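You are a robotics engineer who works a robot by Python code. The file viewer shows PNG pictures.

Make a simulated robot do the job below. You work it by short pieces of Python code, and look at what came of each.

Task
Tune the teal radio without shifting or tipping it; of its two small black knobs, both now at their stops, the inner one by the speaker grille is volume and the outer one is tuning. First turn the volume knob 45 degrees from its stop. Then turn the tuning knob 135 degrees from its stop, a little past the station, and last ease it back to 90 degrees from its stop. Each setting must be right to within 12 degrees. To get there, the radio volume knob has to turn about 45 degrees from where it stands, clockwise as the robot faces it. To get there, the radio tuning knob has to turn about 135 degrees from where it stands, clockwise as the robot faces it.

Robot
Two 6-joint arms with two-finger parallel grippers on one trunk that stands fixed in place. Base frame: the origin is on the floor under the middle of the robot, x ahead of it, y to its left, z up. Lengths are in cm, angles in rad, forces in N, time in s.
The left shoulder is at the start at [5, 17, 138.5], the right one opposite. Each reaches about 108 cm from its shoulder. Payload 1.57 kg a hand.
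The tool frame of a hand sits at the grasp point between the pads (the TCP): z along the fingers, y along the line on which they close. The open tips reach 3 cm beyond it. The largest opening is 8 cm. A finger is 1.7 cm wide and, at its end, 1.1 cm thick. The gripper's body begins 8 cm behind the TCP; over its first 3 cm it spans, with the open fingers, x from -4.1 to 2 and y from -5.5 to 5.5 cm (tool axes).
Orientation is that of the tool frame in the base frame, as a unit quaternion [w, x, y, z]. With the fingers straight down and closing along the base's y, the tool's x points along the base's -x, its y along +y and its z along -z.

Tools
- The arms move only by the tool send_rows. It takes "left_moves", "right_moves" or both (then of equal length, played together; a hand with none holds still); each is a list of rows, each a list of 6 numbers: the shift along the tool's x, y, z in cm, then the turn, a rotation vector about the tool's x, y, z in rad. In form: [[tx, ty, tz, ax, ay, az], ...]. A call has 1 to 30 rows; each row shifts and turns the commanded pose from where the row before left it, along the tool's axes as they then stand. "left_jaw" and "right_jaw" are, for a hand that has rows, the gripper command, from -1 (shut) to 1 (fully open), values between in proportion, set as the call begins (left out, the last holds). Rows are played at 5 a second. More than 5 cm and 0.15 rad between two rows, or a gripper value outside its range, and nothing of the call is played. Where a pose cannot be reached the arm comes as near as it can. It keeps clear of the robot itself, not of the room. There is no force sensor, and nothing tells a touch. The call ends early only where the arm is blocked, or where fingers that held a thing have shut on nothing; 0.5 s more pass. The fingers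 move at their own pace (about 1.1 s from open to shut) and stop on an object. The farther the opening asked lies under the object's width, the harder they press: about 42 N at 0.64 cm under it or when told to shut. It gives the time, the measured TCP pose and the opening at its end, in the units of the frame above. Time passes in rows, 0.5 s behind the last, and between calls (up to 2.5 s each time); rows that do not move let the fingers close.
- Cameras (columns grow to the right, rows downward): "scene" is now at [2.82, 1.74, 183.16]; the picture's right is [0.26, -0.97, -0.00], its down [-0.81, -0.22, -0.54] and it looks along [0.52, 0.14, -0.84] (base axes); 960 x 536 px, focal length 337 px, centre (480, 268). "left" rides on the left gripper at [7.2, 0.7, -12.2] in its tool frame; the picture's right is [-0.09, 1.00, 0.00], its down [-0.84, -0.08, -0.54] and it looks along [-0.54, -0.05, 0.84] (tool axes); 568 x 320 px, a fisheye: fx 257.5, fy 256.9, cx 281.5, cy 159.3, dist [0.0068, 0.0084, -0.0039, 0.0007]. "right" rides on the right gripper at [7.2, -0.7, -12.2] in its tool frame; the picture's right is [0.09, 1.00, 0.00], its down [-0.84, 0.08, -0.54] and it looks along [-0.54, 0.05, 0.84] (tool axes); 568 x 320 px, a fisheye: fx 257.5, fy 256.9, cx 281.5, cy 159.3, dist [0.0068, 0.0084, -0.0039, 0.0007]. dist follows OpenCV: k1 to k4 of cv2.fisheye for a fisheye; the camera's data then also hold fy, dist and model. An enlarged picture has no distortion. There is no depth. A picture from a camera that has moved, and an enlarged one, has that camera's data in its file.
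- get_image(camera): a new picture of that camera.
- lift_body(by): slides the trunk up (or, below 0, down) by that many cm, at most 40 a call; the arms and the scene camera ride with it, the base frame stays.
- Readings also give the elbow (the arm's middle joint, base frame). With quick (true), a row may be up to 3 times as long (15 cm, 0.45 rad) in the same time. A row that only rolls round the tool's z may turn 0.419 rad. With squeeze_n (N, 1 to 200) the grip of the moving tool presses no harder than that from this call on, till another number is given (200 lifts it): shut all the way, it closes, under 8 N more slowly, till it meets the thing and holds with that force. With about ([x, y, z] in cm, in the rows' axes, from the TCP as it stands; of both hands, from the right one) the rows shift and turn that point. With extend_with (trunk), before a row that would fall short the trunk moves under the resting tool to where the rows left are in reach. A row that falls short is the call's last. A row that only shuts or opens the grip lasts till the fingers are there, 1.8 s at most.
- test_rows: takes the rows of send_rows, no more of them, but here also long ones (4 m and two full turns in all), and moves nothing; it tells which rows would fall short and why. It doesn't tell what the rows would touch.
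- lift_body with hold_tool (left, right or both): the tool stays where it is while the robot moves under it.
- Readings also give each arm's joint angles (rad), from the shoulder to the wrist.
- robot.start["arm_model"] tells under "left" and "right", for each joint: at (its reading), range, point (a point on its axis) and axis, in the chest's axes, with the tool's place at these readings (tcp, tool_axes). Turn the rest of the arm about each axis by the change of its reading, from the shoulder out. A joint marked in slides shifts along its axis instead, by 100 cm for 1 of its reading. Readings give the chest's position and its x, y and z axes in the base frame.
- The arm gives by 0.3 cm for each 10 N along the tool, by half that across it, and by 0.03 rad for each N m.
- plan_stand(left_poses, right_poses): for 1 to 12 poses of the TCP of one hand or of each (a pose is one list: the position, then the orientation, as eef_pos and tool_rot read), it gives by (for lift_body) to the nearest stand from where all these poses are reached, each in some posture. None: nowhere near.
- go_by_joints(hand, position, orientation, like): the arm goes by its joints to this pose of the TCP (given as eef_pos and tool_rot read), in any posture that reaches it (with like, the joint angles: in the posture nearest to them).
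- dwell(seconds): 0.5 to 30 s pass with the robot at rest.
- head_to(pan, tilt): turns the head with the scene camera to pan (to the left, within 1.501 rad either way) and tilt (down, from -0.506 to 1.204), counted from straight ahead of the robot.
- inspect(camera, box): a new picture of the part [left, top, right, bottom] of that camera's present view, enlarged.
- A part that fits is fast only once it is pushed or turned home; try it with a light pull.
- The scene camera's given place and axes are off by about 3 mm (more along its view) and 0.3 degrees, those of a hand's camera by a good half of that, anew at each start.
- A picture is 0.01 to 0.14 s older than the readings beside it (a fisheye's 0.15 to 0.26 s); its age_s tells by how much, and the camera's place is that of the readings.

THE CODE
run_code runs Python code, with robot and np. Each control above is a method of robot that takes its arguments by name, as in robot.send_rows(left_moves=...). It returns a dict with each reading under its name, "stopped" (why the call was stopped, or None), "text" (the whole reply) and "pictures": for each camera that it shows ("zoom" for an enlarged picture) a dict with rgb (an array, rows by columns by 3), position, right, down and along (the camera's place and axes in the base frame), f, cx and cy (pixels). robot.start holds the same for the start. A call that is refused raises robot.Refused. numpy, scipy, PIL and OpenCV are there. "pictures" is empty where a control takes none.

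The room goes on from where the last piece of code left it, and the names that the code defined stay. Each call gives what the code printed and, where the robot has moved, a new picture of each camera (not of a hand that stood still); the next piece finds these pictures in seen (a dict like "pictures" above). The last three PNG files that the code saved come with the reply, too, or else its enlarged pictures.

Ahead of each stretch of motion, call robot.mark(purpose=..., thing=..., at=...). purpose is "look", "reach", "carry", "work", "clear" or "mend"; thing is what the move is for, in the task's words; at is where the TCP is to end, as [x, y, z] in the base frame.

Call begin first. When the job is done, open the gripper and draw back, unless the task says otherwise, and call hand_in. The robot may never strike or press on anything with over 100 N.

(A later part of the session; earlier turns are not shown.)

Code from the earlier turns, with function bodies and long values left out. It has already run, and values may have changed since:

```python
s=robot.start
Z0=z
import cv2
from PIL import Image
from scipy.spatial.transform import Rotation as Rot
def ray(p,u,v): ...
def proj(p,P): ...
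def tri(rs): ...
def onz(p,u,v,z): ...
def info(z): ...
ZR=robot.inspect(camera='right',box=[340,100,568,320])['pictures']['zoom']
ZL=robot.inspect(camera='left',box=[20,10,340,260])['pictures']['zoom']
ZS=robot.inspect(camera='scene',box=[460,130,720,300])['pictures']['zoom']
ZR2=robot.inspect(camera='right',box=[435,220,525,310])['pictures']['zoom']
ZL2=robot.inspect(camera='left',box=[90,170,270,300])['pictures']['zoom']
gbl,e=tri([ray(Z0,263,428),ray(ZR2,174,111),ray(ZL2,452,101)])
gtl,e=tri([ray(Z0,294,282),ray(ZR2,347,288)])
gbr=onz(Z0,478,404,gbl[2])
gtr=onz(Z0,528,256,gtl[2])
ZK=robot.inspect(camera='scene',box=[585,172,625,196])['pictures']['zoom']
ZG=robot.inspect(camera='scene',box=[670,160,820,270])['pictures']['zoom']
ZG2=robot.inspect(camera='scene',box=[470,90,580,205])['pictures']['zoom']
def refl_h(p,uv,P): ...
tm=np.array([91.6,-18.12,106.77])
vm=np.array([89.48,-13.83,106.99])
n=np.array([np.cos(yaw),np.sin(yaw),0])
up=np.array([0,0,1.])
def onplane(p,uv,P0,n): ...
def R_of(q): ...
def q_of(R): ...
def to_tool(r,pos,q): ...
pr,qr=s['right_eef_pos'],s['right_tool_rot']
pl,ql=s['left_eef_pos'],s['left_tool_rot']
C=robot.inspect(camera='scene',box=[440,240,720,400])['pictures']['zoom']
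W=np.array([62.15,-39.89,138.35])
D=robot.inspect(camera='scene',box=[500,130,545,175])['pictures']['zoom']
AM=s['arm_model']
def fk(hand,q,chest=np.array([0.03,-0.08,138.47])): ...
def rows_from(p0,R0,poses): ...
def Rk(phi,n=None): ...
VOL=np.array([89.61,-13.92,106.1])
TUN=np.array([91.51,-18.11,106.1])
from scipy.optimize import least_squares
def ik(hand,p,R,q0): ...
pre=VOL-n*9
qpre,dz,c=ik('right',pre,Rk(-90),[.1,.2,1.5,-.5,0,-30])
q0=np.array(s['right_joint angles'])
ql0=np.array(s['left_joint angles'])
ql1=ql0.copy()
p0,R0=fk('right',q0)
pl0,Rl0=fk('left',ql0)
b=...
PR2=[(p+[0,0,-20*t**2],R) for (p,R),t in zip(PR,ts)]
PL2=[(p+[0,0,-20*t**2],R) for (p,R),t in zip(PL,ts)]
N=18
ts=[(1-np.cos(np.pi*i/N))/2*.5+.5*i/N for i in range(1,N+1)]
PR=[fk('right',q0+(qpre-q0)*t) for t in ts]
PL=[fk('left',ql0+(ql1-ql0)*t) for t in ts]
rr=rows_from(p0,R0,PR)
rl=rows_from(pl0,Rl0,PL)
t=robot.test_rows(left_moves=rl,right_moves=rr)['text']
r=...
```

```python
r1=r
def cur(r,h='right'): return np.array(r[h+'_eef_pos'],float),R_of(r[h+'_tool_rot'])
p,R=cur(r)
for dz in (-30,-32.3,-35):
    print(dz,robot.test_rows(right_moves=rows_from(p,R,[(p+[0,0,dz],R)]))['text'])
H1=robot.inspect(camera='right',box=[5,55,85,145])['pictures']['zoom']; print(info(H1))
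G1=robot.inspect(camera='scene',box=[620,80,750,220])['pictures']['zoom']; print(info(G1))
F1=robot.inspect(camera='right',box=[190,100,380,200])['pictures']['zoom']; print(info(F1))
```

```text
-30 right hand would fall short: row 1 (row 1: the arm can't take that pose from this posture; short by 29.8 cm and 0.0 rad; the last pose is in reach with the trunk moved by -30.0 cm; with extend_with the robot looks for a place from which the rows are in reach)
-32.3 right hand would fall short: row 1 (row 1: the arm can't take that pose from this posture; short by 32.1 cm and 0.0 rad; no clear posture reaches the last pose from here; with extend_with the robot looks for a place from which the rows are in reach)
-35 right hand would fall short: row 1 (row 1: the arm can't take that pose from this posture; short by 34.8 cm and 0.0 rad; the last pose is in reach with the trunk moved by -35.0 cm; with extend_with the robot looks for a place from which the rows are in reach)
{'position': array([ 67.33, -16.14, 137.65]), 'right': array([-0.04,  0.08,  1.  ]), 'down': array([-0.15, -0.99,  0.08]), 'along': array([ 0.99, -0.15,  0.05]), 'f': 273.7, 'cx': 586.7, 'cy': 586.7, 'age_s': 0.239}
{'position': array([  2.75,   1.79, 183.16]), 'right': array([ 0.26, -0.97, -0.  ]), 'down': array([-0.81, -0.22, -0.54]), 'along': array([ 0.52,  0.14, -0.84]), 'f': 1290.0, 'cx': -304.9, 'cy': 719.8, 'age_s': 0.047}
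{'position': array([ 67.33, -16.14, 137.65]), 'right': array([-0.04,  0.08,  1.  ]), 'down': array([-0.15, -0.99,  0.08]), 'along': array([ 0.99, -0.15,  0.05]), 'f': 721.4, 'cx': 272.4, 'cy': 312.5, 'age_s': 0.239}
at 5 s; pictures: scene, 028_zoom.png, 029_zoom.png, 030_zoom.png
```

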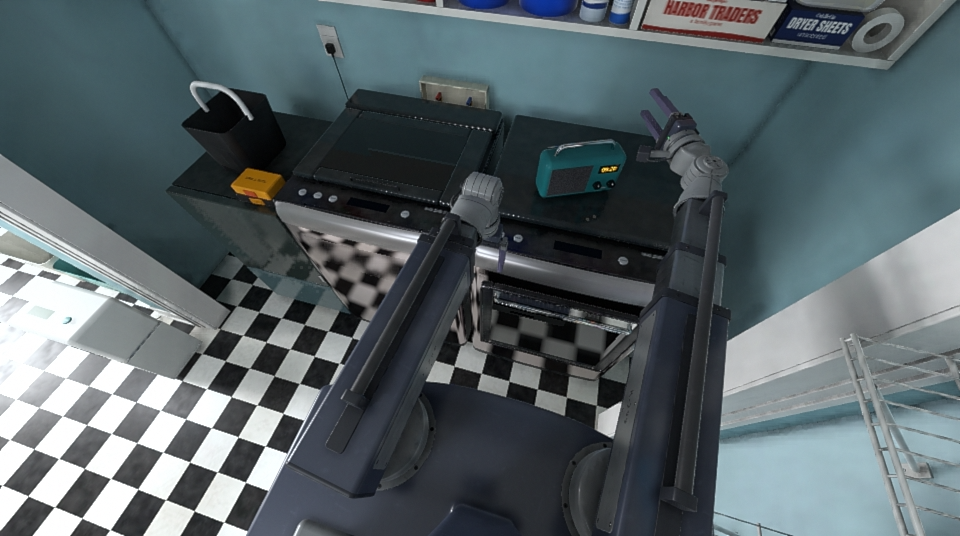

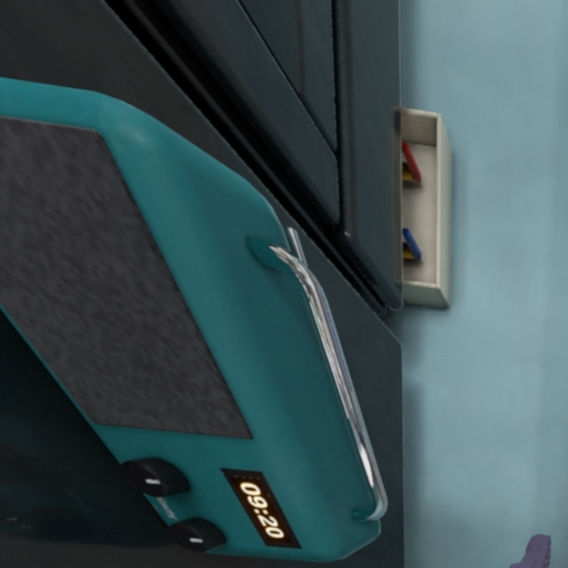

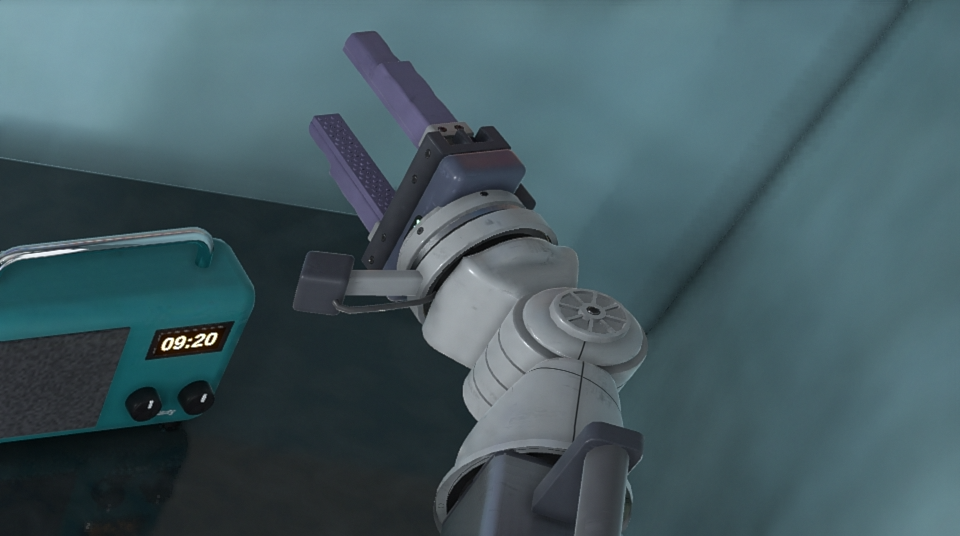

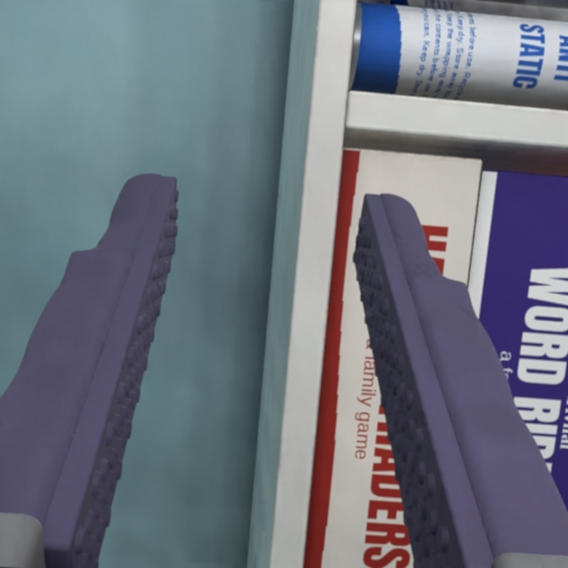

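```python
def blob(p,uv,rad=14,thr=0.55):
    g=p['rgb'].astype(float).min(2); u0,v0=int(uv[0]),int(uv[1])
    a=max(0,v0-rad); b=max(0,u0-rad)
    w=g[a:v0+rad+1,b:u0+rad+1]; m=np.clip(w-(w.min()+(w.max()-w.min())*thr),0,None)
    yy,xx=np.mgrid[:w.shape[0],:w.shape[1]]
    return (b+(xx*m).sum()/m.sum()+.5,a+(yy*m).sum()/m.sum()+.5)
for nm,a,b,c in (('vol',(384,294),(152,481),(197,234)),('tune',(605,267),(196,540),(147,258))):
    a=blob(ZK,a,25); b=blob(H1,b,10); print(a,b)
    print(nm,tri([ray(ZK,*a),ray(H1,*b),ray(ZL2,*c)]),tri([ray(ZK,*a),ray(H1,*b)]),tri([ray(H1,*b),ray(ZL2,*c)]))
print('gtl',tri([ray(Z0,294,282),ray(ZR2,347,288),ray(H1,100,130)]))
print('gtr',tri([ray(Z0,528,256),ray(H1,252,438)]))
print('gbr',tri([ray(Z0,478,404),ray(H1,92,423)]))
p,R=cur(r)
for uv in [(176,178),(367,195),(135,175),(405,198)]:
    o,d=to_tool(ray(F1,*uv),p,q_of(R)); print(uv,o+d*(3-o[2])/d[2])
```

```text
(np.float64(383.0279269579261), np.float64(294.7664902554128)) (np.float64(152.2387119771863), np.float64(481.51342680608366))
vol (array([ 89.47, -14.  , 106.81]), [0.12592087396471813, 0.29512054481877226, 0.18792779743126606]) (array([ 89.18, -14.  , 107.  ]), [0.20060598634755586, 0.2006059863475404]) (array([ 89.5 , -14.08, 106.73]), [0.23626232846884387, 0.23626232846881765])
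(np.float64(605.6546212599532), np.float64(266.9981009063002)) (np.float64(195.90261367704977), np.float64(540.3250984604368))
tune (array([ 91.51, -18.21, 106.66]), [0.14466410983619232, 0.2786152160490548, 0.13643604159821332]) (array([ 90.77, -18.13, 107.35]), [0.176946909292103, 0.17694690929209117]) (array([ 91.53, -18.29, 106.55]), [0.2031272124383162, 0.2031272124383155])
gtl (array([ 84.48,   1.5 , 113.75]), [0.1908288433136693, 0.1171391337537416, 0.27292461218877595])
gtr (array([ 89.61, -10.3 , 113.79]), [0.25689425365965707, 0.2568942536596618])
gbr (array([ 89.31, -10.41, 103.38]), [0.17563364758461347, 0.1756336475846081])
(176, 178) [ 0.72 -2.31  3.  ]
(367, 195) [0.7  2.04 3.  ]
(135, 175) [ 0.71 -3.22  3.  ]
(405, 198) [0.71 2.92 3.  ]
at 5 s; pictures: none, as the robot has not moved
```

```python
robot.mark(purpose='reach',thing='radio volume knob',at=[81.5,-17.6,106.1])
r=robot.lift_body(by=-32.25); print(r['text'])
I2=robot.get_image(camera='right')['pictures']['right']
print(proj(I2,VOL),proj(I2,TUN))
H2=robot.inspect(camera='right',box=[215,55,345,185])['pictures']['zoom']; print(info(H2))
```

```text
time_s: 8.8
left_eef_pos: [46.26, 13.07, 84.18]
left_tool_rot: [0.0, 0.0, 1.0, 0.0]
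left_width: 8.02
left_joint angles: [-0.094, 0.0, 0.002, 0.012, 0.0, -1.571, 0.094]
left_elbow: [36.37, 14.19, 106.4]
right_eef_pos: [81.43, -17.51, 106.22]
right_tool_rot: [0.384, 0.384, 0.593, 0.594]
right_width: 4.0
right_joint angles: [0.169, 0.0, 0.075, 0.096, 1.574, -0.593, -0.003]
right_elbow: [51.41, -24.99, 106.14]
trunk travel left (down, up): [-56.7, 40.3]
chest position: [0.04, -0.04, 106.17]
chest axes: [[1.0, 0.0, -0.0003], [0.0, 1.0, 0.0002], [0.0003, -0.0002, 1.0]]
head pan, tilt: [0.265, 1.004]
[279.43  96.88] [275.16 143.02]
{'position': array([ 67.32, -16.06, 105.56]), 'right': array([-0.04,  0.08,  1.  ]), 'down': array([-0.15, -0.99,  0.07]), 'along': array([ 0.99, -0.15,  0.05]), 'f': 1040.2, 'cx': 290.5, 'cy': 458.9, 'age_s': 0.228}
at 9 s; pictures: scene, right, left, 034_zoom.png
```

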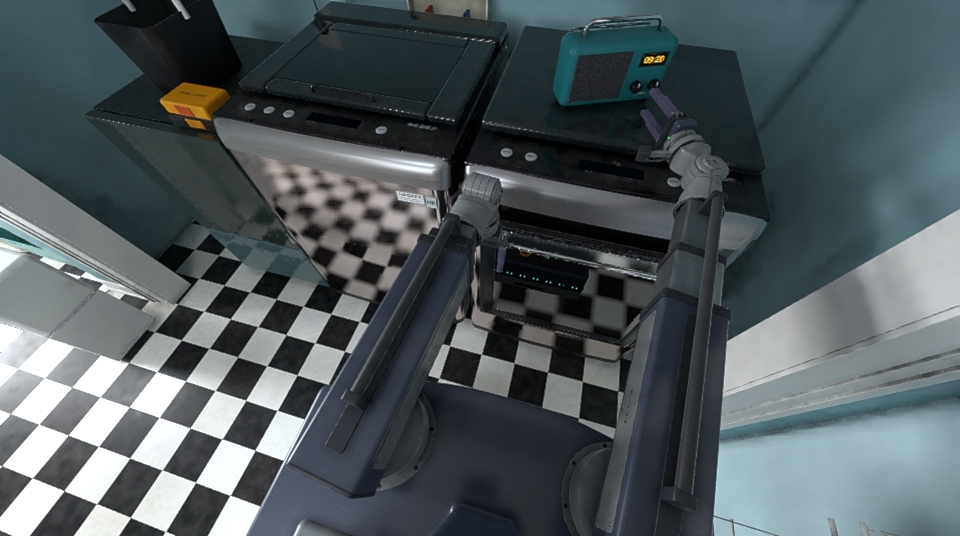

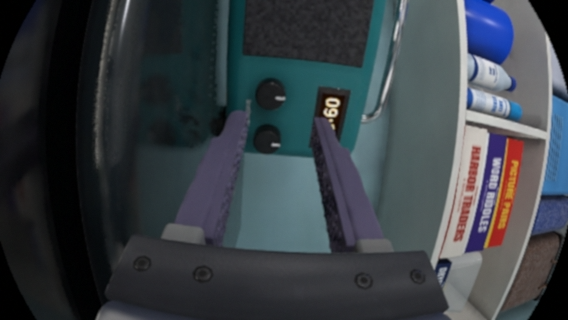

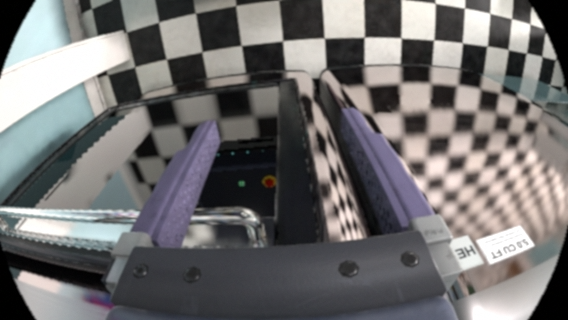

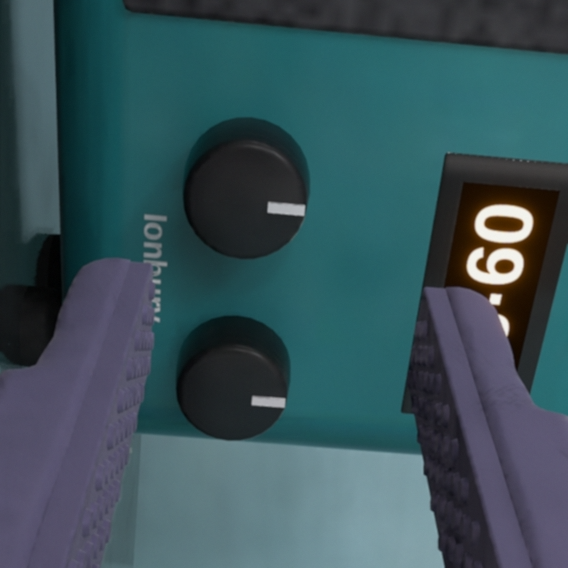

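```python
print(info(seen['right'])); print(info(seen['scene']))
H2=robot.inspect(camera='right',box=[215,55,345,185])['pictures']['zoom']; print(info(H2))
H2w=robot.inspect(camera='right',box=[120,0,420,200])['pictures']['zoom']; print(info(H2w))
S2=robot.inspect(camera='scene',box=[545,10,715,130])['pictures']['zoom']; print(info(S2))
```

```text
{'position': array([ 67.32, -16.06, 105.56]), 'right': array([-0.04,  0.08,  1.  ]), 'down': array([-0.15, -0.99,  0.07]), 'along': array([ 0.99, -0.15,  0.05]), 'f': 257.5, 'cx': 281.5, 'cy': 159.3, 'fy': 256.9, 'dist': array([ 0.01,  0.01, -0.  ,  0.  ]), 'model': 'fisheye', 'age_s': 0.228}
{'position': array([  2.75,   1.79, 150.91]), 'right': array([ 0.26, -0.97, -0.  ]), 'down': array([-0.81, -0.22, -0.54]), 'along': array([ 0.52,  0.14, -0.84]), 'f': 336.9, 'cx': 480.0, 'cy': 268.0, 'age_s': 0.036}
{'position': array([ 67.32, -16.06, 105.56]), 'right': array([-0.04,  0.08,  1.  ]), 'down': array([-0.15, -0.99,  0.07]), 'along': array([ 0.99, -0.15,  0.05]), 'f': 1040.2, 'cx': 290.5, 'cy': 458.9, 'age_s': 0.228}
{'position': array([ 67.32, -16.06, 105.56]), 'right': array([-0.04,  0.08,  1.  ]), 'down': array([-0.15, -0.99,  0.07]), 'along': array([ 0.99, -0.15,  0.05]), 'f': 367.6, 'cx': 312.4, 'cy': 404.5, 'age_s': 0.228}
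{'position': array([  2.75,   1.79, 150.91]), 'right': array([ 0.26, -0.97, -0.  ]), 'down': array([-0.81, -0.22, -0.54]), 'along': array([ 0.52,  0.14, -0.84]), 'f': 1505.0, 'cx': -190.0, 'cy': 1152.4, 'age_s': 0.036}
at 9 s; pictures: 036_zoom.png, 037_zoom.png, 038_zoom.png
```

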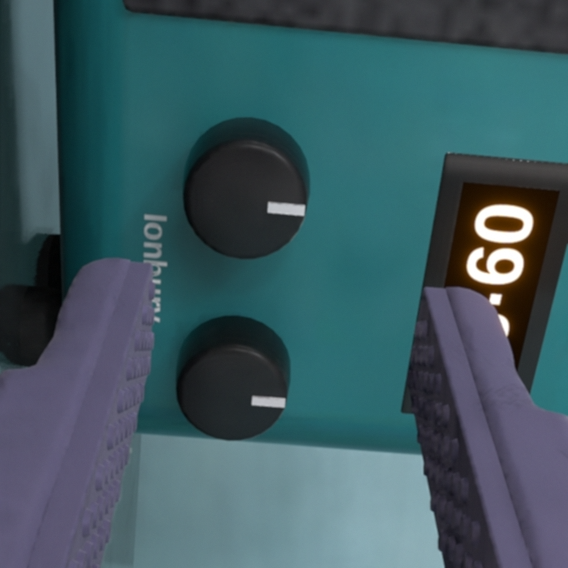

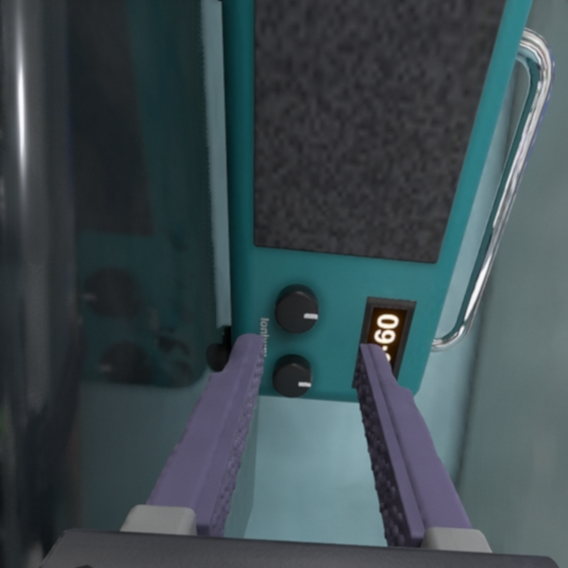

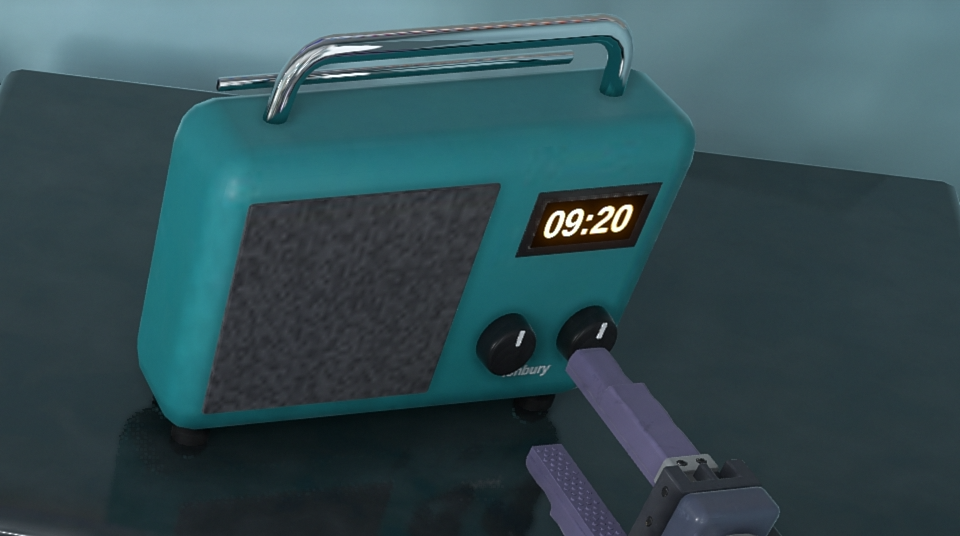

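```python
print('vol',tri([ray(ZK,383,294.8),ray(S2,*blob(S2,(521,338)))]),tri([ray(H1,152.2,481.5),ray(H2,286.5,209.5)]),tri([ray(S2,*blob(S2,(521,338))),ray(H2,286.5,209.5)]))
print('tun',tri([ray(ZK,605.6,267),ray(S2,*blob(S2,(602,330)))]),tri([ray(H1,195.9,540.3),ray(H2,268.5,402.5)]),tri([ray(S2,*blob(S2,(602,330))),ray(H2,268.5,402.5)]))
print('gtr',tri([ray(Z0,528,256),ray(S2,501,183)]),tri([ray(H1,252,438),ray(H2w,437,264)]))
print('gbr',tri([ray(Z0,478,404),ray(S2,429,392)]),tri([ray(H1,92,423),ray(H2w,253,246)]))
print('gtl',tri([ray(Z0,294,282),ray(S2,250,205)]))
print('gbl',tri([ray(Z0,263,428),ray(S2,203,414)]))
H2t=robot.inspect(camera='right',box=[200,0,440,20])['pictures']['zoom']; print(info(H2t))
H2v=robot.inspect(camera='right',box=[230,72,310,158])['pictures']['zoom']; print(info(H2v))
G2=robot.inspect(camera='scene',box=[615,70,695,135])['pictures']['zoom']; print(info(G2))
```

```text
vol (array([ 90.26, -14.02, 106.21]), [0.000386274684508106, 0.0003862746845081607]) (array([ 89.58, -14.1 , 106.21]), [0.014899273091605077, 0.014899273091607193]) (array([ 90.24, -14.02, 106.22]), [0.002832303370746742, 0.0028323033707479315])
tun (array([ 92.38, -18.31, 106.08]), [0.005152603779855242, 0.00515260377985903]) (array([ 91.55, -18.35, 106.2 ]), [0.013801203799832604, 0.013801203799826335]) (array([ 92.16, -18.32, 106.2 ]), [0.0662582579714408, 0.06625825797140593])
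gtr (array([ 90.47, -10.29, 113.4 ]), [0.017602475287188845, 0.017602475287193844]) (array([ 89.69, -10.4 , 113.38]), [0.032576540432038475, 0.03257654043203522])
gbr (array([ 90.26, -10.42, 102.66]), [0.013750069192994988, 0.013750069192995925]) (array([ 89.69, -10.42, 102.57]), [0.001947150977260453, 0.0019471509772623636])
gtl (array([ 85.33,   1.6 , 113.24]), [0.0073378512008533845, 0.007337851200853559])
gbl (array([ 85.4 ,   1.49, 102.32]), [0.03223460500386213, 0.032234605003862604])
{'position': array([ 67.32, -16.06, 105.56]), 'right': array([-0.04,  0.08,  1.  ]), 'down': array([-0.15, -0.99,  0.07]), 'along': array([ 0.99, -0.15,  0.05]), 'f': 470.8, 'cx': 177.5, 'cy': 623.0, 'age_s': 0.228}
{'position': array([ 67.32, -16.06, 105.56]), 'right': array([-0.04,  0.08,  1.  ]), 'down': array([-0.15, -0.99,  0.07]), 'along': array([ 0.99, -0.15,  0.05]), 'f': 1609.3, 'cx': 360.2, 'cy': 575.8, 'age_s': 0.228}
{'position': array([  2.75,   1.79, 150.91]), 'right': array([ 0.26, -0.97, -0.  ]), 'down': array([-0.81, -0.22, -0.54]), 'along': array([ 0.52,  0.14, -0.84]), 'f': 2778.4, 'cx': -963.1, 'cy': 1632.7, 'age_s': 0.036}
at 9 s; pictures: 039_zoom.png, 040_zoom.png, 041_zoom.png
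```

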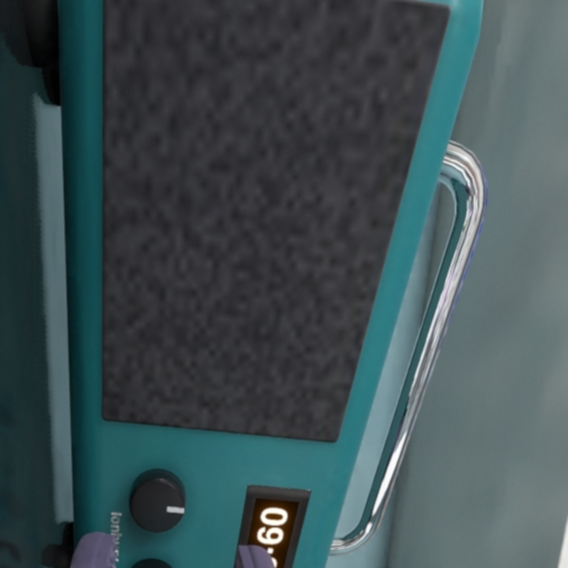

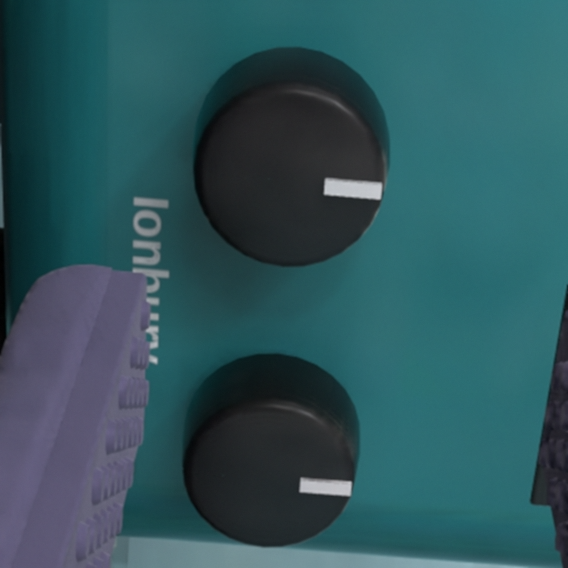

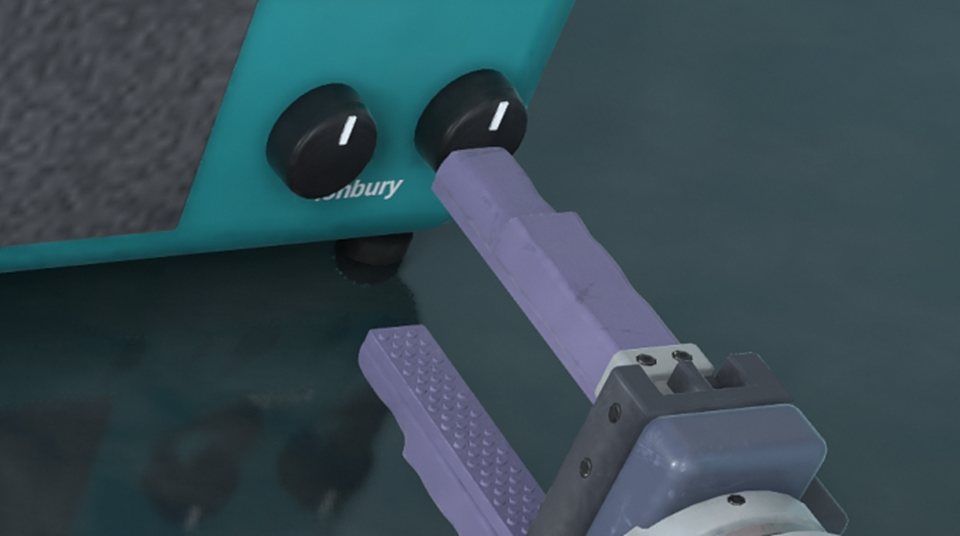

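```python
Gh=robot.inspect(camera='right',box=[110,150,450,320])['pictures']['zoom']; print(info(Gh))
Ft=robot.inspect(camera='right',box=[222,100,340,150])['pictures']['zoom']; print(info(Ft))
Hr=robot.inspect(camera='right',box=[130,60,300,170])['pictures']['zoom']; print(info(Hr))
Image.fromarray(Gh['rgb']).resize((1136,1136),Image.BICUBIC).save('gh.png')
Image.fromarray(Ft['rgb']).resize((1136,1136),Image.BICUBIC).save('ft.png')
Image.fromarray(np.clip(Hr['rgb'].astype(float)*2.2,0,255).astype(np.uint8)).resize((1136,1136),Image.BICUBIC).save('hr.png')
```

```text
{'position': array([ 67.32, -16.06, 105.56]), 'right': array([-0.04,  0.08,  1.  ]), 'down': array([-0.15, -0.99,  0.07]), 'along': array([ 0.99, -0.15,  0.05]), 'f': 309.8, 'cx': 287.4, 'cy': 155.4, 'age_s': 0.228}
{'position': array([ 67.32, -16.06, 105.56]), 'right': array([-0.04,  0.08,  1.  ]), 'down': array([-0.15, -0.99,  0.07]), 'along': array([ 0.99, -0.15,  0.05]), 'f': 1196.9, 'cx': 286.2, 'cy': 448.7, 'age_s': 0.228}
{'position': array([ 67.32, -16.06, 105.56]), 'right': array([-0.04,  0.08,  1.  ]), 'down': array([-0.15, -0.99,  0.07]), 'along': array([ 0.99, -0.15,  0.05]), 'f': 728.3, 'cx': 512.9, 'cy': 435.2, 'age_s': 0.228}
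at 9 s; pictures: gh.png, ft.png, hr.png
```

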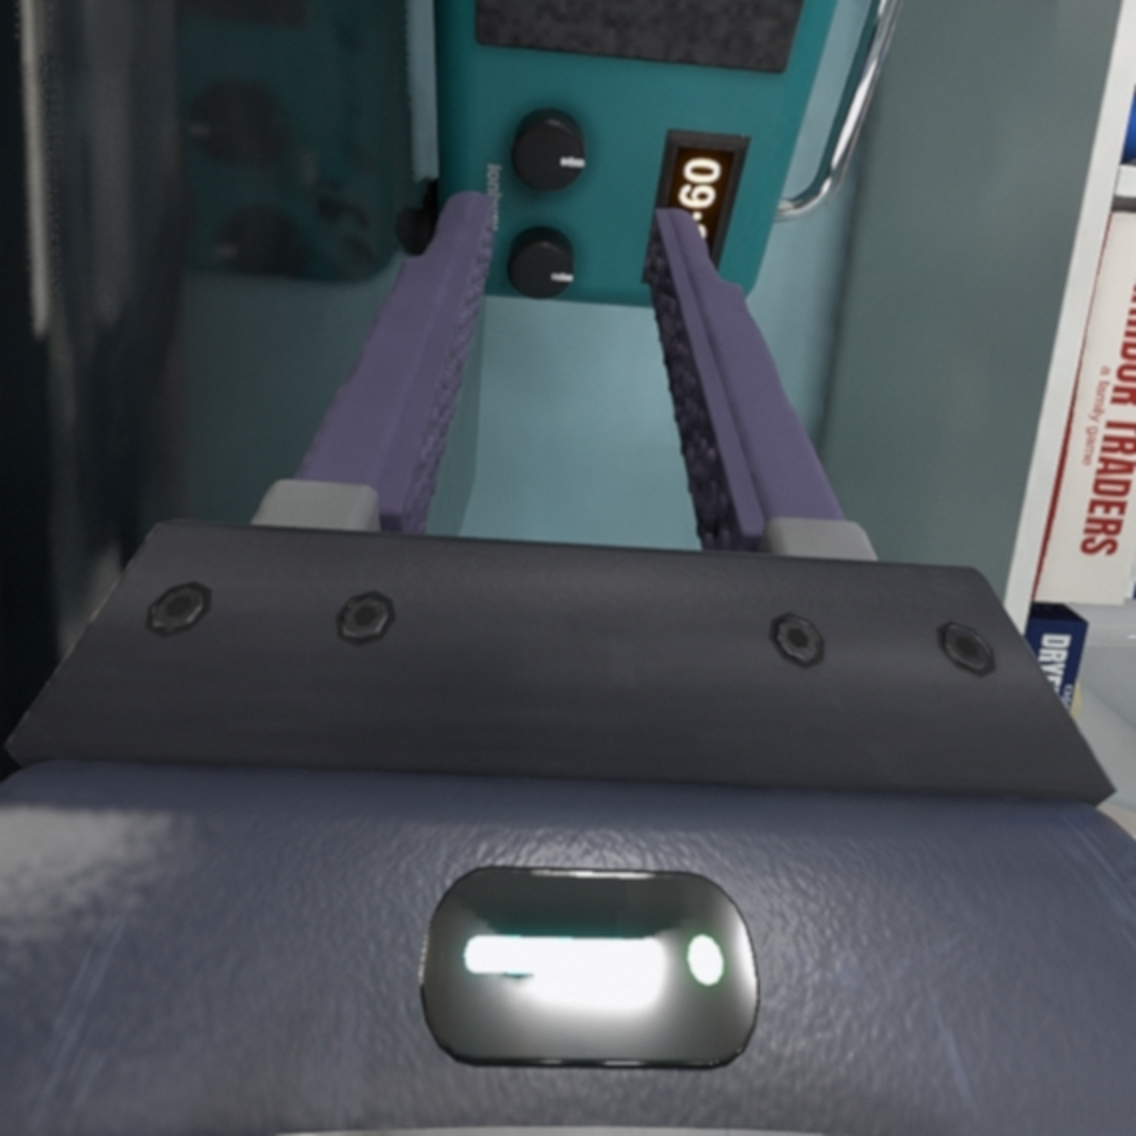

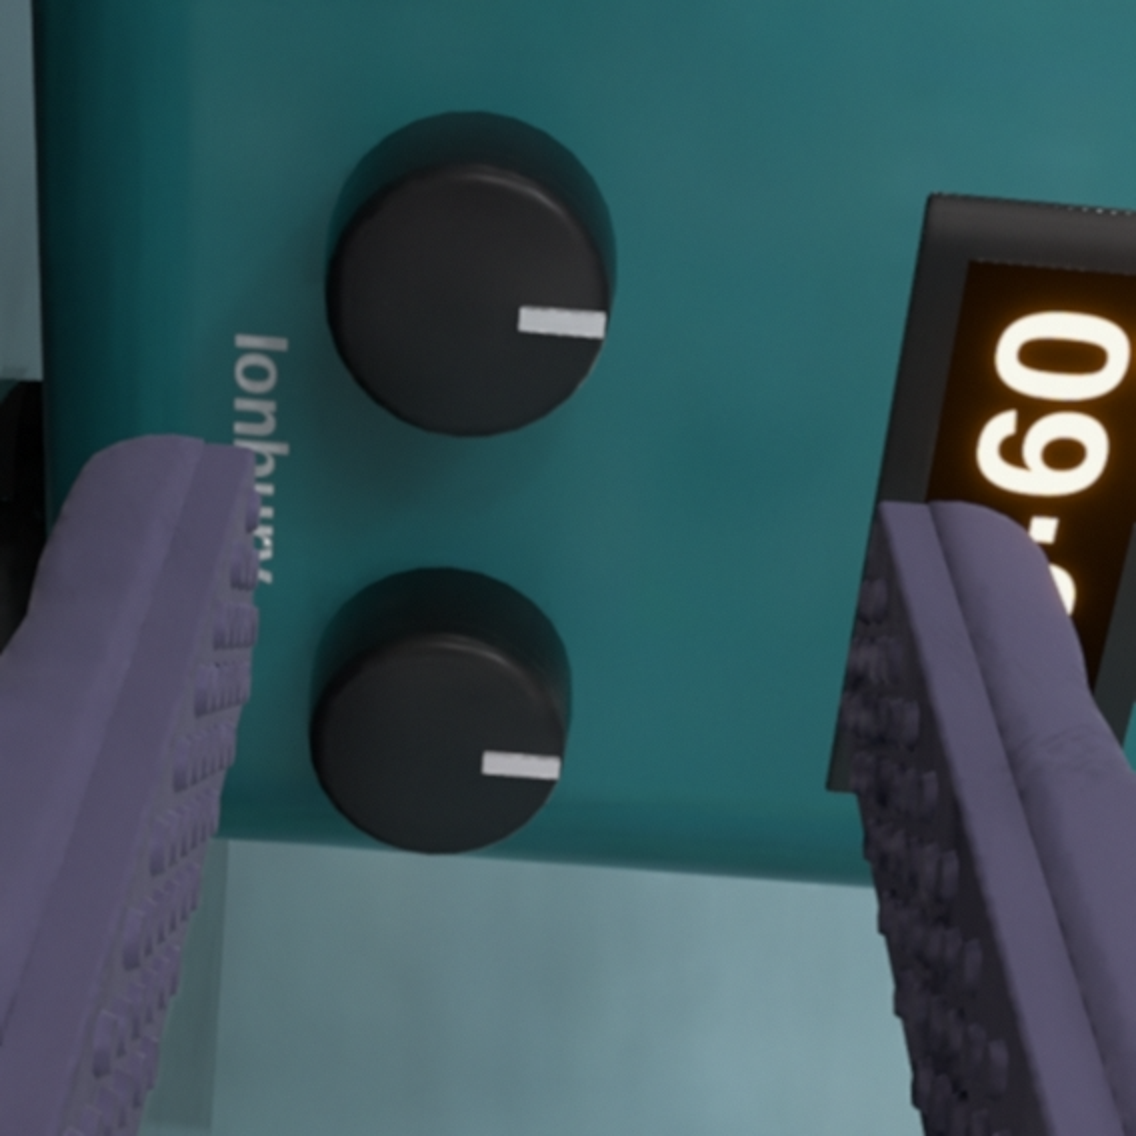

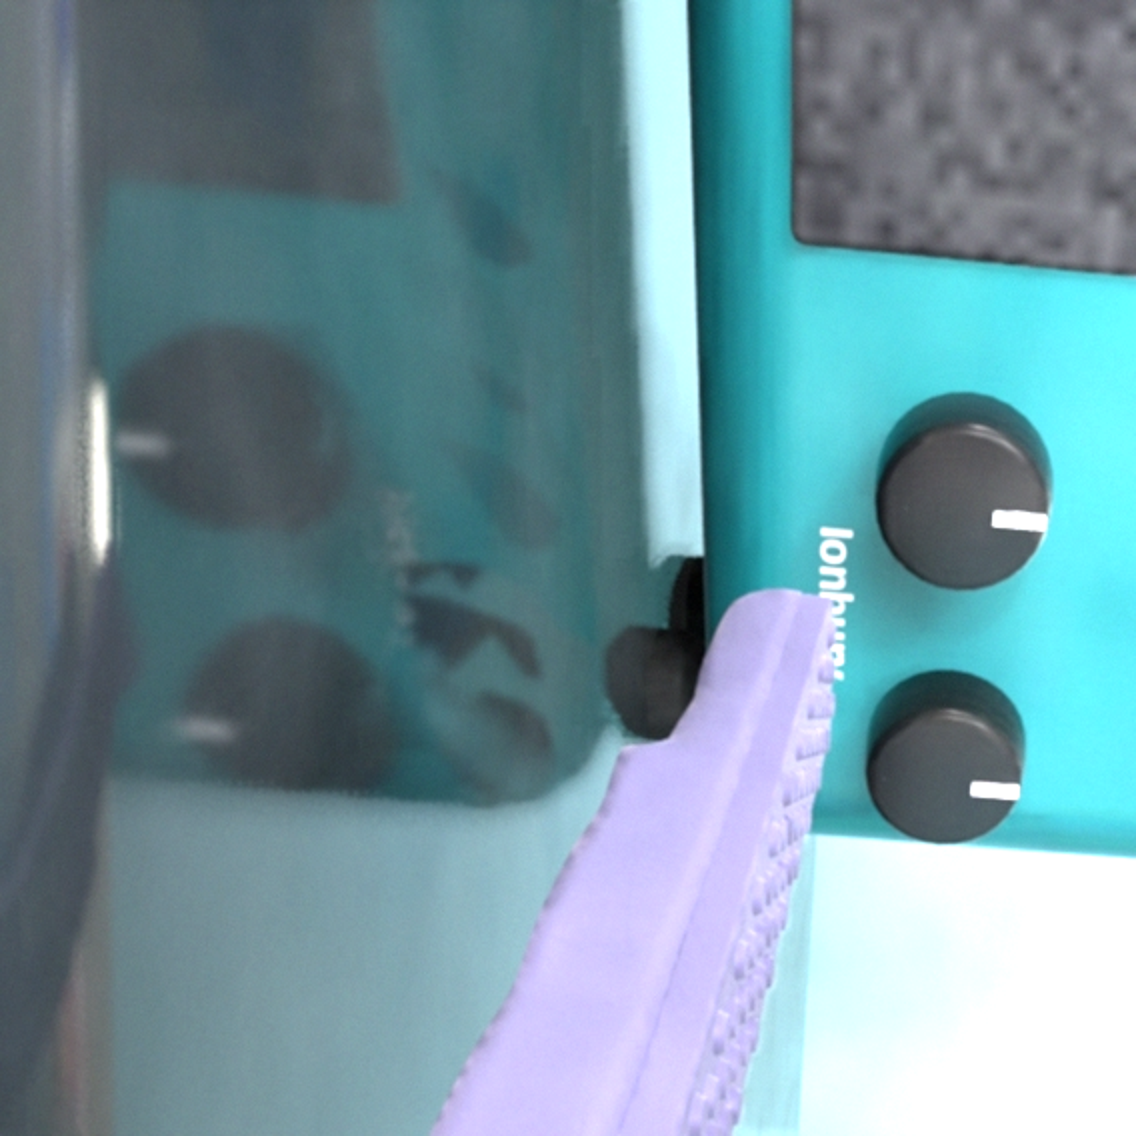

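```python
r2=r
poses={'r0':(np.array(pr),R_of(qr)),'r1':cur(r1),'r2':cur(r2),'l0':(np.array(pl),R_of(ql))}
obs=[] # (cam, snap, pic, uv, point, sigma_px)
def ob(cam,snap,pic,d,sig=1.0,sc=1):
    for k,uv in d.items(): obs.append((cam,snap,pic,np.array(uv,float)/sc,k,sig))
ob('s','s0',ZK,dict(vm=(383,294.8),tm=(605.6,267)),2)
ob('s','s0',Z0,dict(gtl=(294,282),gtr=(528,256),gbr=(478,404),gbl=(263,428)),1.3)
ob('s','s2',S2,dict(gtl=(250,205),gtr=(501,183),gbr=(429,392),gbl=(203,414)),1.3)
ob('s','s2',G2,dict(vm=blob(G2,(348,130),20),tm=blob(G2,(498,116),18)),1.5)
ob('s','s0',ZS,dict(pw=(196,328),ht=(253,341),st=(585,412)),1.3)
ob('l','l0',ZL,dict(pw=(449,336),ht=(407,340),st=(190,363)),1)
ob('r','r0',ZR,dict(pw=(406,88),ht=(372,86),st=(176,69)),1)
ob('l','l0',ZL2,dict(gbl=(452,101),vm=(197,234),tm=(147,258)),2)
ob('r','r0',ZR2,dict(gbl=(174,111),gtl=(347,288)),1.5)
ob('r','r1',H1,dict(vm=(152.2,481.5),tm=(195.9,540.3),gtl=(100,130),gtr=(252,438),gbr=(92,423)),1)
ob('r','r2',Ft,dict(vm=(562,322),tm=(521,765.5)),.6,2)
ob('r','r2',H2t,dict(gtl=(450,7),gtr=(338,442),gbr=(102,420)),1.3)
# gripper features
ob('r','r2',Ft,{'T:tip+-':(252,449),'T:tip++':(881,502)},.8,2)
ob('r','r2',Gh,{'T:s1-':(179,608),'T:s2-':(366,617),'T:s2+':(797,639),'T:s1+':(966,647)},.6,2)
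ob('s','s2',G2,{'T:tip+-':(369,330),'T:tip--':(423,325),'T:s1+':(615,412),'T:s2+':(586,467)},1.5)
ob('s','s0',ZG,{'T:s1+':(352,362),'T:s2+':(388,369)},1.3)
snap_hand={'s2':'r2','s0':'r0'}
init=dict(vm=vm,tm=tm,gtl=gtl,gtr=gtr,gbr=gbr,gbl=gbl,pw=[69.5,13,97.4],ht=[69.5,7.1,97.4],st=[69.5,-25.8,97.4])
def corr(pic,e,d=None,c=None):
    Rc=np.c_[pic['right'],pic['down'],pic['along']]; o=pic['position']+Rc@e[:3]; Rc=Rc@Rot.from_rotvec(e[3:]).as_matrix()
    if d is not None:
        Q=Rot.from_rotvec(d[3:]).as_matrix(); c=o if c is None else c
        o=c+Q@(o-c)+d[:3]; Rc=Q@Rc
    q=dict(pic); q.update(position=o,right=Rc[:,0],down=Rc[:,1],along=Rc[:,2]); return q
# the tool's exact axes from the camera's axes (finer than the quaternion)
def camR(p): return Rot.from_matrix(np.c_[p['right'],p['down'],p['along']]).as_matrix()
Rtc=Rot.from_matrix([poses[k][1].T@camR(p) for k,p in (('r0',ZR),('r1',H1),('r2',Ft))]).mean().as_matrix()
for k,p in (('r0',ZR),('r1',H1),('r2',Ft)): poses[k]=(poses[k][0],camR(p)@Rtc.T); print(poses[k][1].T@(p['position']-poses[k][0]))
def BA(verbose=True):
    names=list(init); snaps=sorted({o[1] for o in obs})
    def unpack(x):
        E=dict(s=x[0:6],r=x[6:12],l=x[12:18]); g=x[18:25]; i=25
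        Dn={k:x[i+6*j:i+6*j+6] for j,k in enumerate(snaps)}; i+=6*len(snaps)
        return E,g,Dn,{k:x[i+3*j:i+3*j+3] for j,k in enumerate(names)}
    def f(x):
        E,g,Dn,Pt=unpack(x); res=[]
        for cam,sn,pic,uv,k,sig in obs:
            q=corr(pic,E[cam],Dn[sn],poses[sn][0] if sn in poses else None)
            if k.startswith('T:'):
                sg=lambda c:1 if c=='+' else -1
                L=np.array([sg(k[5])*g[0],sg(k[6])*g[1],g[2]]) if k[2]=='t' else np.array([g[3],sg(k[4])*g[3+int(k[3])],g[6]])
                h=snap_hand.get(sn,sn); Pw=poses[h][0]+Dn[h][:3]+Rot.from_rotvec(Dn[h][3:]).as_matrix()@poses[h][1]@L
            else: Pw=Pt[k]
            res+=list((proj(q,Pw)-uv)/sig)
        res+=list(E['s']/[.3,.3,.5,.005,.005,.005])
        for c in 'rl': res+=list(E[c]/[.17,.17,.25,.003,.003,.003])
        for k in snaps: res+=list(Dn[k]/([.04]*3+[.0005]*3 if k[0]=='s' else [.05]*3+[.002]*3))
        res.append((g[2]-3)/.1)
        return np.array(res)
    x0=np.r_[np.zeros(18),[.72,2.15,3,1.87,3.5,2,-9.06],np.zeros(6*len(snaps)),np.concatenate([init[k] for k in names])]
    S=least_squares(f,x0,loss='soft_l1'); E,g,Dn,Pt=unpack(S.x)
    sd=unpack(np.sqrt(np.diag(np.linalg.inv(S.jac.T@S.jac))))
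    if verbose:
        print('cost',S.cost,len(S.fun))
        for c in E: print(c,E[c][:3],np.degrees(E[c][3:]))
        print(g)
        for k in Dn: print(k,Dn[k][:3],np.degrees(Dn[k][3:]))
        for k in Pt: print(k,Pt[k],sd[3][k])
        for i,o in enumerate(obs):
            if np.abs(S.fun[2*i:2*i+2]).max()>1.8: print('res',o[0],o[1],o[4],S.fun[2*i:2*i+2])
    return E,g,Dn,Pt
E,g,Dn,Pt=BA()
for a,b in (('gtl','gtr'),('gbl','gbr'),('vm','tm')):
    d=Pt[b]-Pt[a]; print(np.degrees(np.arctan2(d[0],-d[1])),np.linalg.norm(d))
Hrc=corr(Hr,E['r'],Dn['r2'],poses['r2'][0])
print('top',refl_h(Hrc,(400/2,203/2),Pt['gbr']),refl_h(Hrc,(204/2,728/2),Pt['tm']),refl_h(Hrc,(141/2,442/2),Pt['vm']))
```

```text
[  7.28  -0.68 -12.25]
[  7.14  -0.74 -12.29]
[  7.12  -0.65 -12.27]
cost 7.745704472730709 151
s [ 0.1   0.02 -0.28] [-0.14 -0.04 -0.1 ]
r [ 0.08 -0.08  0.33] [-0.02 -0.03  0.02]
l [ 0.2  -0.05  0.13] [0.02 0.1  0.1 ]
[ 0.81  2.1   2.92  1.92  3.37  1.84 -8.97]
l0 [-0.    0.01 -0.01] [ 0.04 -0.   -0.02]
r0 [ 0. -0.  0.] [ 0.02 -0.02 -0.03]
r1 [ 0.02 -0.   -0.  ] [-0.01 -0.03 -0.01]
r2 [-0.02 -0.    0.  ] [-0.02 -0.02  0.01]
s0 [-0.    0.01 -0.  ] [0.   0.   0.01]
s2 [ 0.   -0.01  0.  ] [-0.   -0.   -0.01]
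vm [ 89.94 -14.04 106.28] [0.09 0.06 0.05]
tm [ 91.91 -18.28 106.28] [0.09 0.06 0.05]
gtl [ 84.76   1.58 113.48] [0.09 0.08 0.06]
gtr [ 90.04 -10.31 113.51] [0.1  0.07 0.06]
gbr [ 90.   -10.41 102.7 ] [0.11 0.07 0.08]
gbl [ 84.64   1.46 102.68] [0.13 0.09 0.1 ]
pw [69.61 13.21 97.05] [0.14 0.15 0.17]
ht [69.61  7.22 97.  ] [0.14 0.13 0.16]
st [ 69.61 -25.84  96.97] [0.13 0.11 0.17]
23.912041847026604 13.013209621887142
24.286335807669843 13.025467477043533
24.850518328691724 4.6812836202174894
top (np.float64(99.89399253232455), np.float64(0.04010495556511821)) (np.float64(99.83171090676986), np.float64(0.008083755180862403)) (np.float64(99.88632109341471), np.float64(0.019165835892752645))
at 9 s; pictures: none, as the robot has not moved
```

```python
yaw=np.radians(24.2); n=np.array([np.cos(yaw),np.sin(yaw),0]); u=np.array([np.sin(yaw),-np.cos(yaw),0])
Fc=corr(Ft,E['r'],Dn['r2'],poses['r2'][0]); G2c=corr(G2,E['s'],Dn['s2']); ZKc=corr(ZK,E['s'],Dn['s0'])
def outline(pic,c,rmax):
    im=cv2.GaussianBlur(pic['rgb'].astype(np.float32),(0,0),1.0); t=(im[...,1]+im[...,2])/2-im[...,0]
    from scipy.ndimage import map_coordinates
    pts=[]
    for a in np.radians(np.arange(0,360,6)):
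        rs=np.arange(rmax*.55,rmax,.25); xs=c[0]+rs*np.cos(a); ys=c[1]+rs*np.sin(a)
        v=map_coordinates(t,[ys-.5,xs-.5],order=1); gr=np.convolve(np.gradient(v),np.ones(5),'same'); i=np.argmax(gr); pts.append((xs[i],ys[i]))
    return np.array(pts)
def sil(pic,c,r0,r1,L,ch=.15):
    a=np.linspace(0,2*np.pi,90,endpoint=False); ring=np.outer(np.cos(a),u)+np.outer(np.sin(a),up)
    P=np.r_[c+ring*(r1-ch),c+n*ch*.3+ring*(r1-ch*.3),c+n*ch+ring*r1,c+n*L+ring*r0]
    d=P-pic['position']; w=d@pic['along']
    uv=np.c_[pic['cx']+pic['f']*(d@pic['right'])/w,pic['cy']+pic['f']*(d@pic['down'])/w]
    return uv
from scipy.spatial import ConvexHull
def sd_(uv,pts):
    h=ConvexHull(uv).equations; return (pts@h[:,:2].T+h[:,2]).max(1)
O=[(Fc,0,outline(Ft,(235,137),95)),(Fc,1,outline(Ft,(220,355),80)),(G2c,0,outline(G2,(322,141),68)),(ZKc,0,outline(ZK,(352,292),88)),(ZKc,1,outline(ZK,(573,265),85))]
def f(x):
    return np.concatenate([sd_(sil(p,x[3*k:3*k+3],*x[6:9]),o) for p,k,o in O])
S=least_squares(f,np.r_[Pt['vm']-[0,0,.9],Pt['tm']-[0,0,.9],1.45,1.35,1.8],loss='cauchy',f_scale=.7)
print(S.x,np.median(np.abs(S.fun)))
for k,m in ((0,'vm'),(1,'tm')):
    d=Pt[m]-S.x[3*k:3*k+3]; print(d@n,d@u,d[2],'grille plane',(Pt['gbr']-S.x[3*k:3*k+3])@n)
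im=cv2.resize(Ft['rgb'],None,fx=2,fy=2,interpolation=cv2.INTER_CUBIC)
for k in (0,1):
    for a in sil(Fc,S.x[3*k:3*k+3],*S.x[6:9]): cv2.circle(im,tuple(int(v*2) for v in a),1,(255,255,0),-1)
Image.fromarray(im).save('fit.png')
KN=S.x.copy()
for uv in [(519,319),(605,325)]: print(onplane(Fc,np.array(uv)/2,Pt['vm'],n))
for uv in [(483,763),(559,768)]: print(onplane(Fc,np.array(uv)/2,Pt['tm'],n))
```

```text
[ 90.06 -13.97 105.41  92.   -18.22 105.41   1.38   1.31   1.46] 0.27486682525066897
-0.13017482720517995 0.013800556229577349 0.8722382961255875 grille plane 1.4069361017232875
-0.1106856000877465 0.018121016690996136 0.8666574695089508 grille plane 1.3732766592236316
[ 89.95 -14.04 105.89]
[ 89.94 -14.03 106.67]
[ 91.91 -18.29 105.89]
[ 91.91 -18.28 106.67]
at 9 s; pictures: fit.png
```

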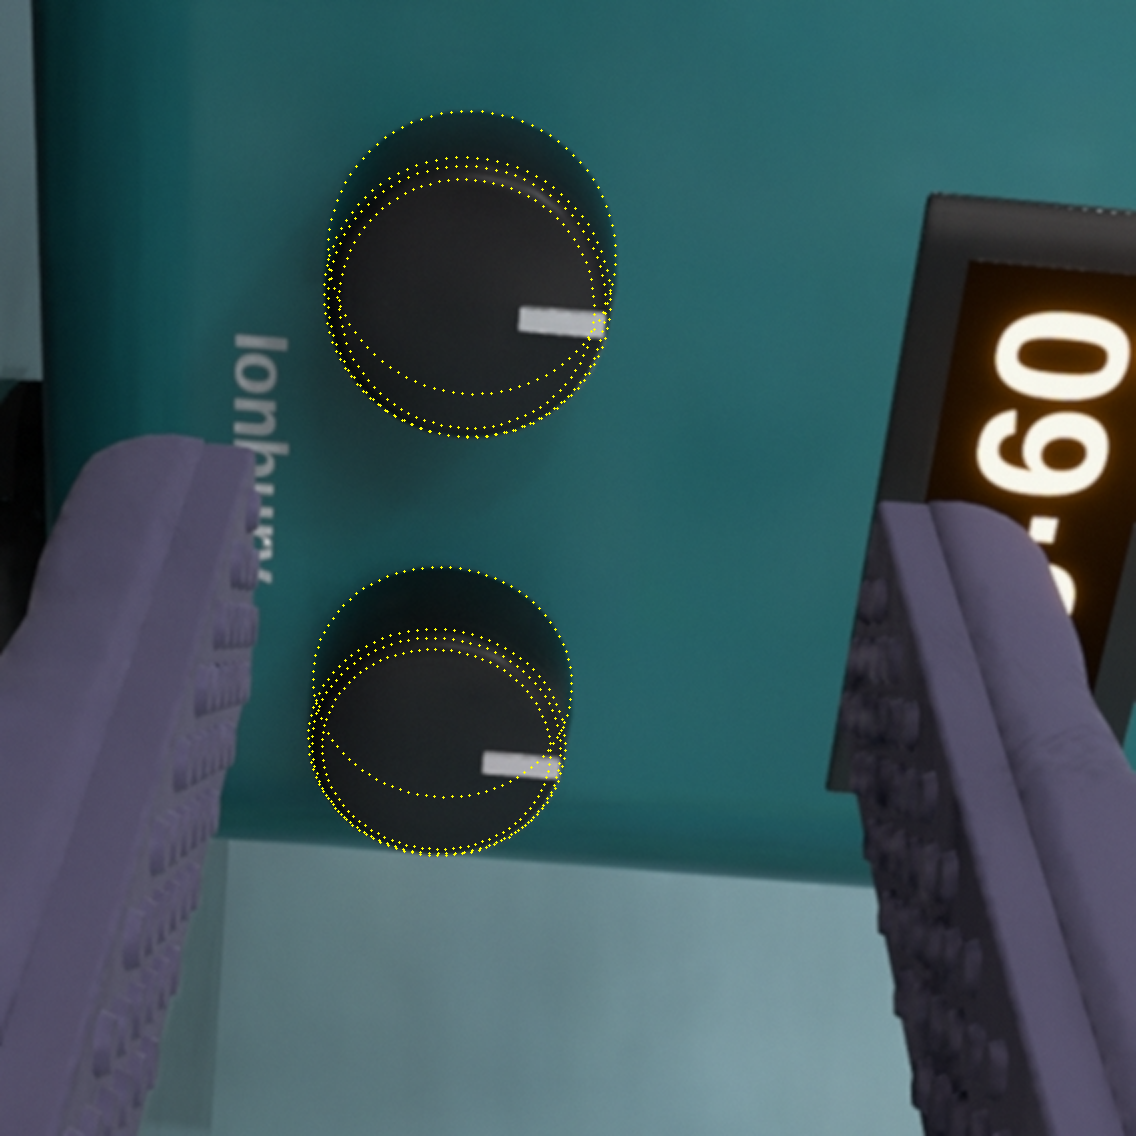

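```python
VOL=KN[:3].copy(); TUN=KN[3:6].copy()
robot.mark(purpose='reach',thing='radio volume knob',at=[float(v) for v in VOL-n*1.85])
r=robot.lift_body(by=-0.8); print(r['text'])
p,R=cur(r)
from scipy.spatial.transform import Slerp
def line(p,R,p1,R1,N):
    sl=Slerp([0,1],Rot.from_matrix([R,R1])); ts=[(1-np.cos(np.pi*i/N))/2*.6+.4*i/N for i in range(1,N+1)]
    return [(p+(p1-p)*t,sl(min(t,1)).as_matrix()) for t in ts]
tgt=VOL-n*3.3; tgt[2]=p[2]
rr=rows_from(p,R,line(p,R,tgt,Rk(-90),6)); print(np.array(rr).sum(0))
t=robot.test_rows(right_moves=rr)['text']; print(t)
if 'every row' in t:
    r=robot.send_rows(right_moves=rr); print(r['text'])
    r3=r
    F3=robot.inspect(camera='right',box=[222,100,340,180])['pictures']['zoom']; print(info(F3))
    G3=robot.inspect(camera='scene',box=[615,65,695,130])['pictures']['zoom']
    Image.fromarray(F3['rgb']).resize((1136,1136),Image.BICUBIC).save('f3.png'); Image.fromarray(G3['rgb']).save('g3.png')
```

```text
time_s: 9.5
left_eef_pos: [46.25, 13.01, 83.28]
left_tool_rot: [0.0, 0.0, 1.0, 0.0]
left_width: 8.02
left_joint angles: [-0.094, 0.0, 0.002, 0.012, 0.0, -1.571, 0.094]
left_elbow: [36.17, 14.17, 105.24]
right_eef_pos: [81.54, -17.5, 105.22]
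right_tool_rot: [0.383, 0.383, 0.594, 0.594]
right_width: 4.0
right_joint angles: [0.168, 0.0, 0.077, 0.096, 1.571, -0.593, 0.0]
right_elbow: [51.4, -24.77, 105.4]
trunk travel left (down, up): [-55.9, 41.1]
chest position: [0.04, -0.01, 105.26]
chest axes: [[1.0, 0.0, -0.0004], [0.0, 1.0, 0.0002], [0.0004, -0.0002, 1.0]]
head pan, tilt: [0.265, 1.004]
[-0.28  0.    5.91 -0.   -0.    0.  ]
every row is in reach
time_s: 11.1
left_eef_pos: [46.26, 13.01, 83.32]
left_tool_rot: [0.0, 0.0, 1.0, 0.0]
left_width: 8.02
left_joint angles: [-0.094, 0.0, 0.002, 0.012, 0.0, -1.571, 0.094]
left_elbow: [36.17, 14.17, 105.24]
right_eef_pos: [87.02, -15.44, 105.37]
right_tool_rot: [0.383, 0.383, 0.594, 0.594]
right_width: 4.0
right_joint angles: [0.12, 0.0, 0.103, 0.122, 1.569, -0.546, 0.002]
right_elbow: [57.0, -23.11, 105.22]
right joints allow a turn about the tool's z of: [2.967, -2.967]
trunk travel left (down, up): [-55.9, 41.1]
chest position: [0.04, -0.01, 105.3]
chest axes: [[1.0, 0.0, -0.0004], [0.0, 1.0, 0.0001], [0.0004, -0.0001, 1.0]]
head pan, tilt: [0.265, 1.004]
{'position': array([ 72.92, -13.96, 104.75]), 'right': array([-0.04,  0.08,  1.  ]), 'down': array([-0.15, -0.99,  0.08]), 'along': array([ 0.99, -0.14,  0.05]), 'f': 1196.9, 'cx': 286.2, 'cy': 377.7, 'age_s': 0.224}
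at 11 s; pictures: scene, right, left, f3.png, g3.png
```

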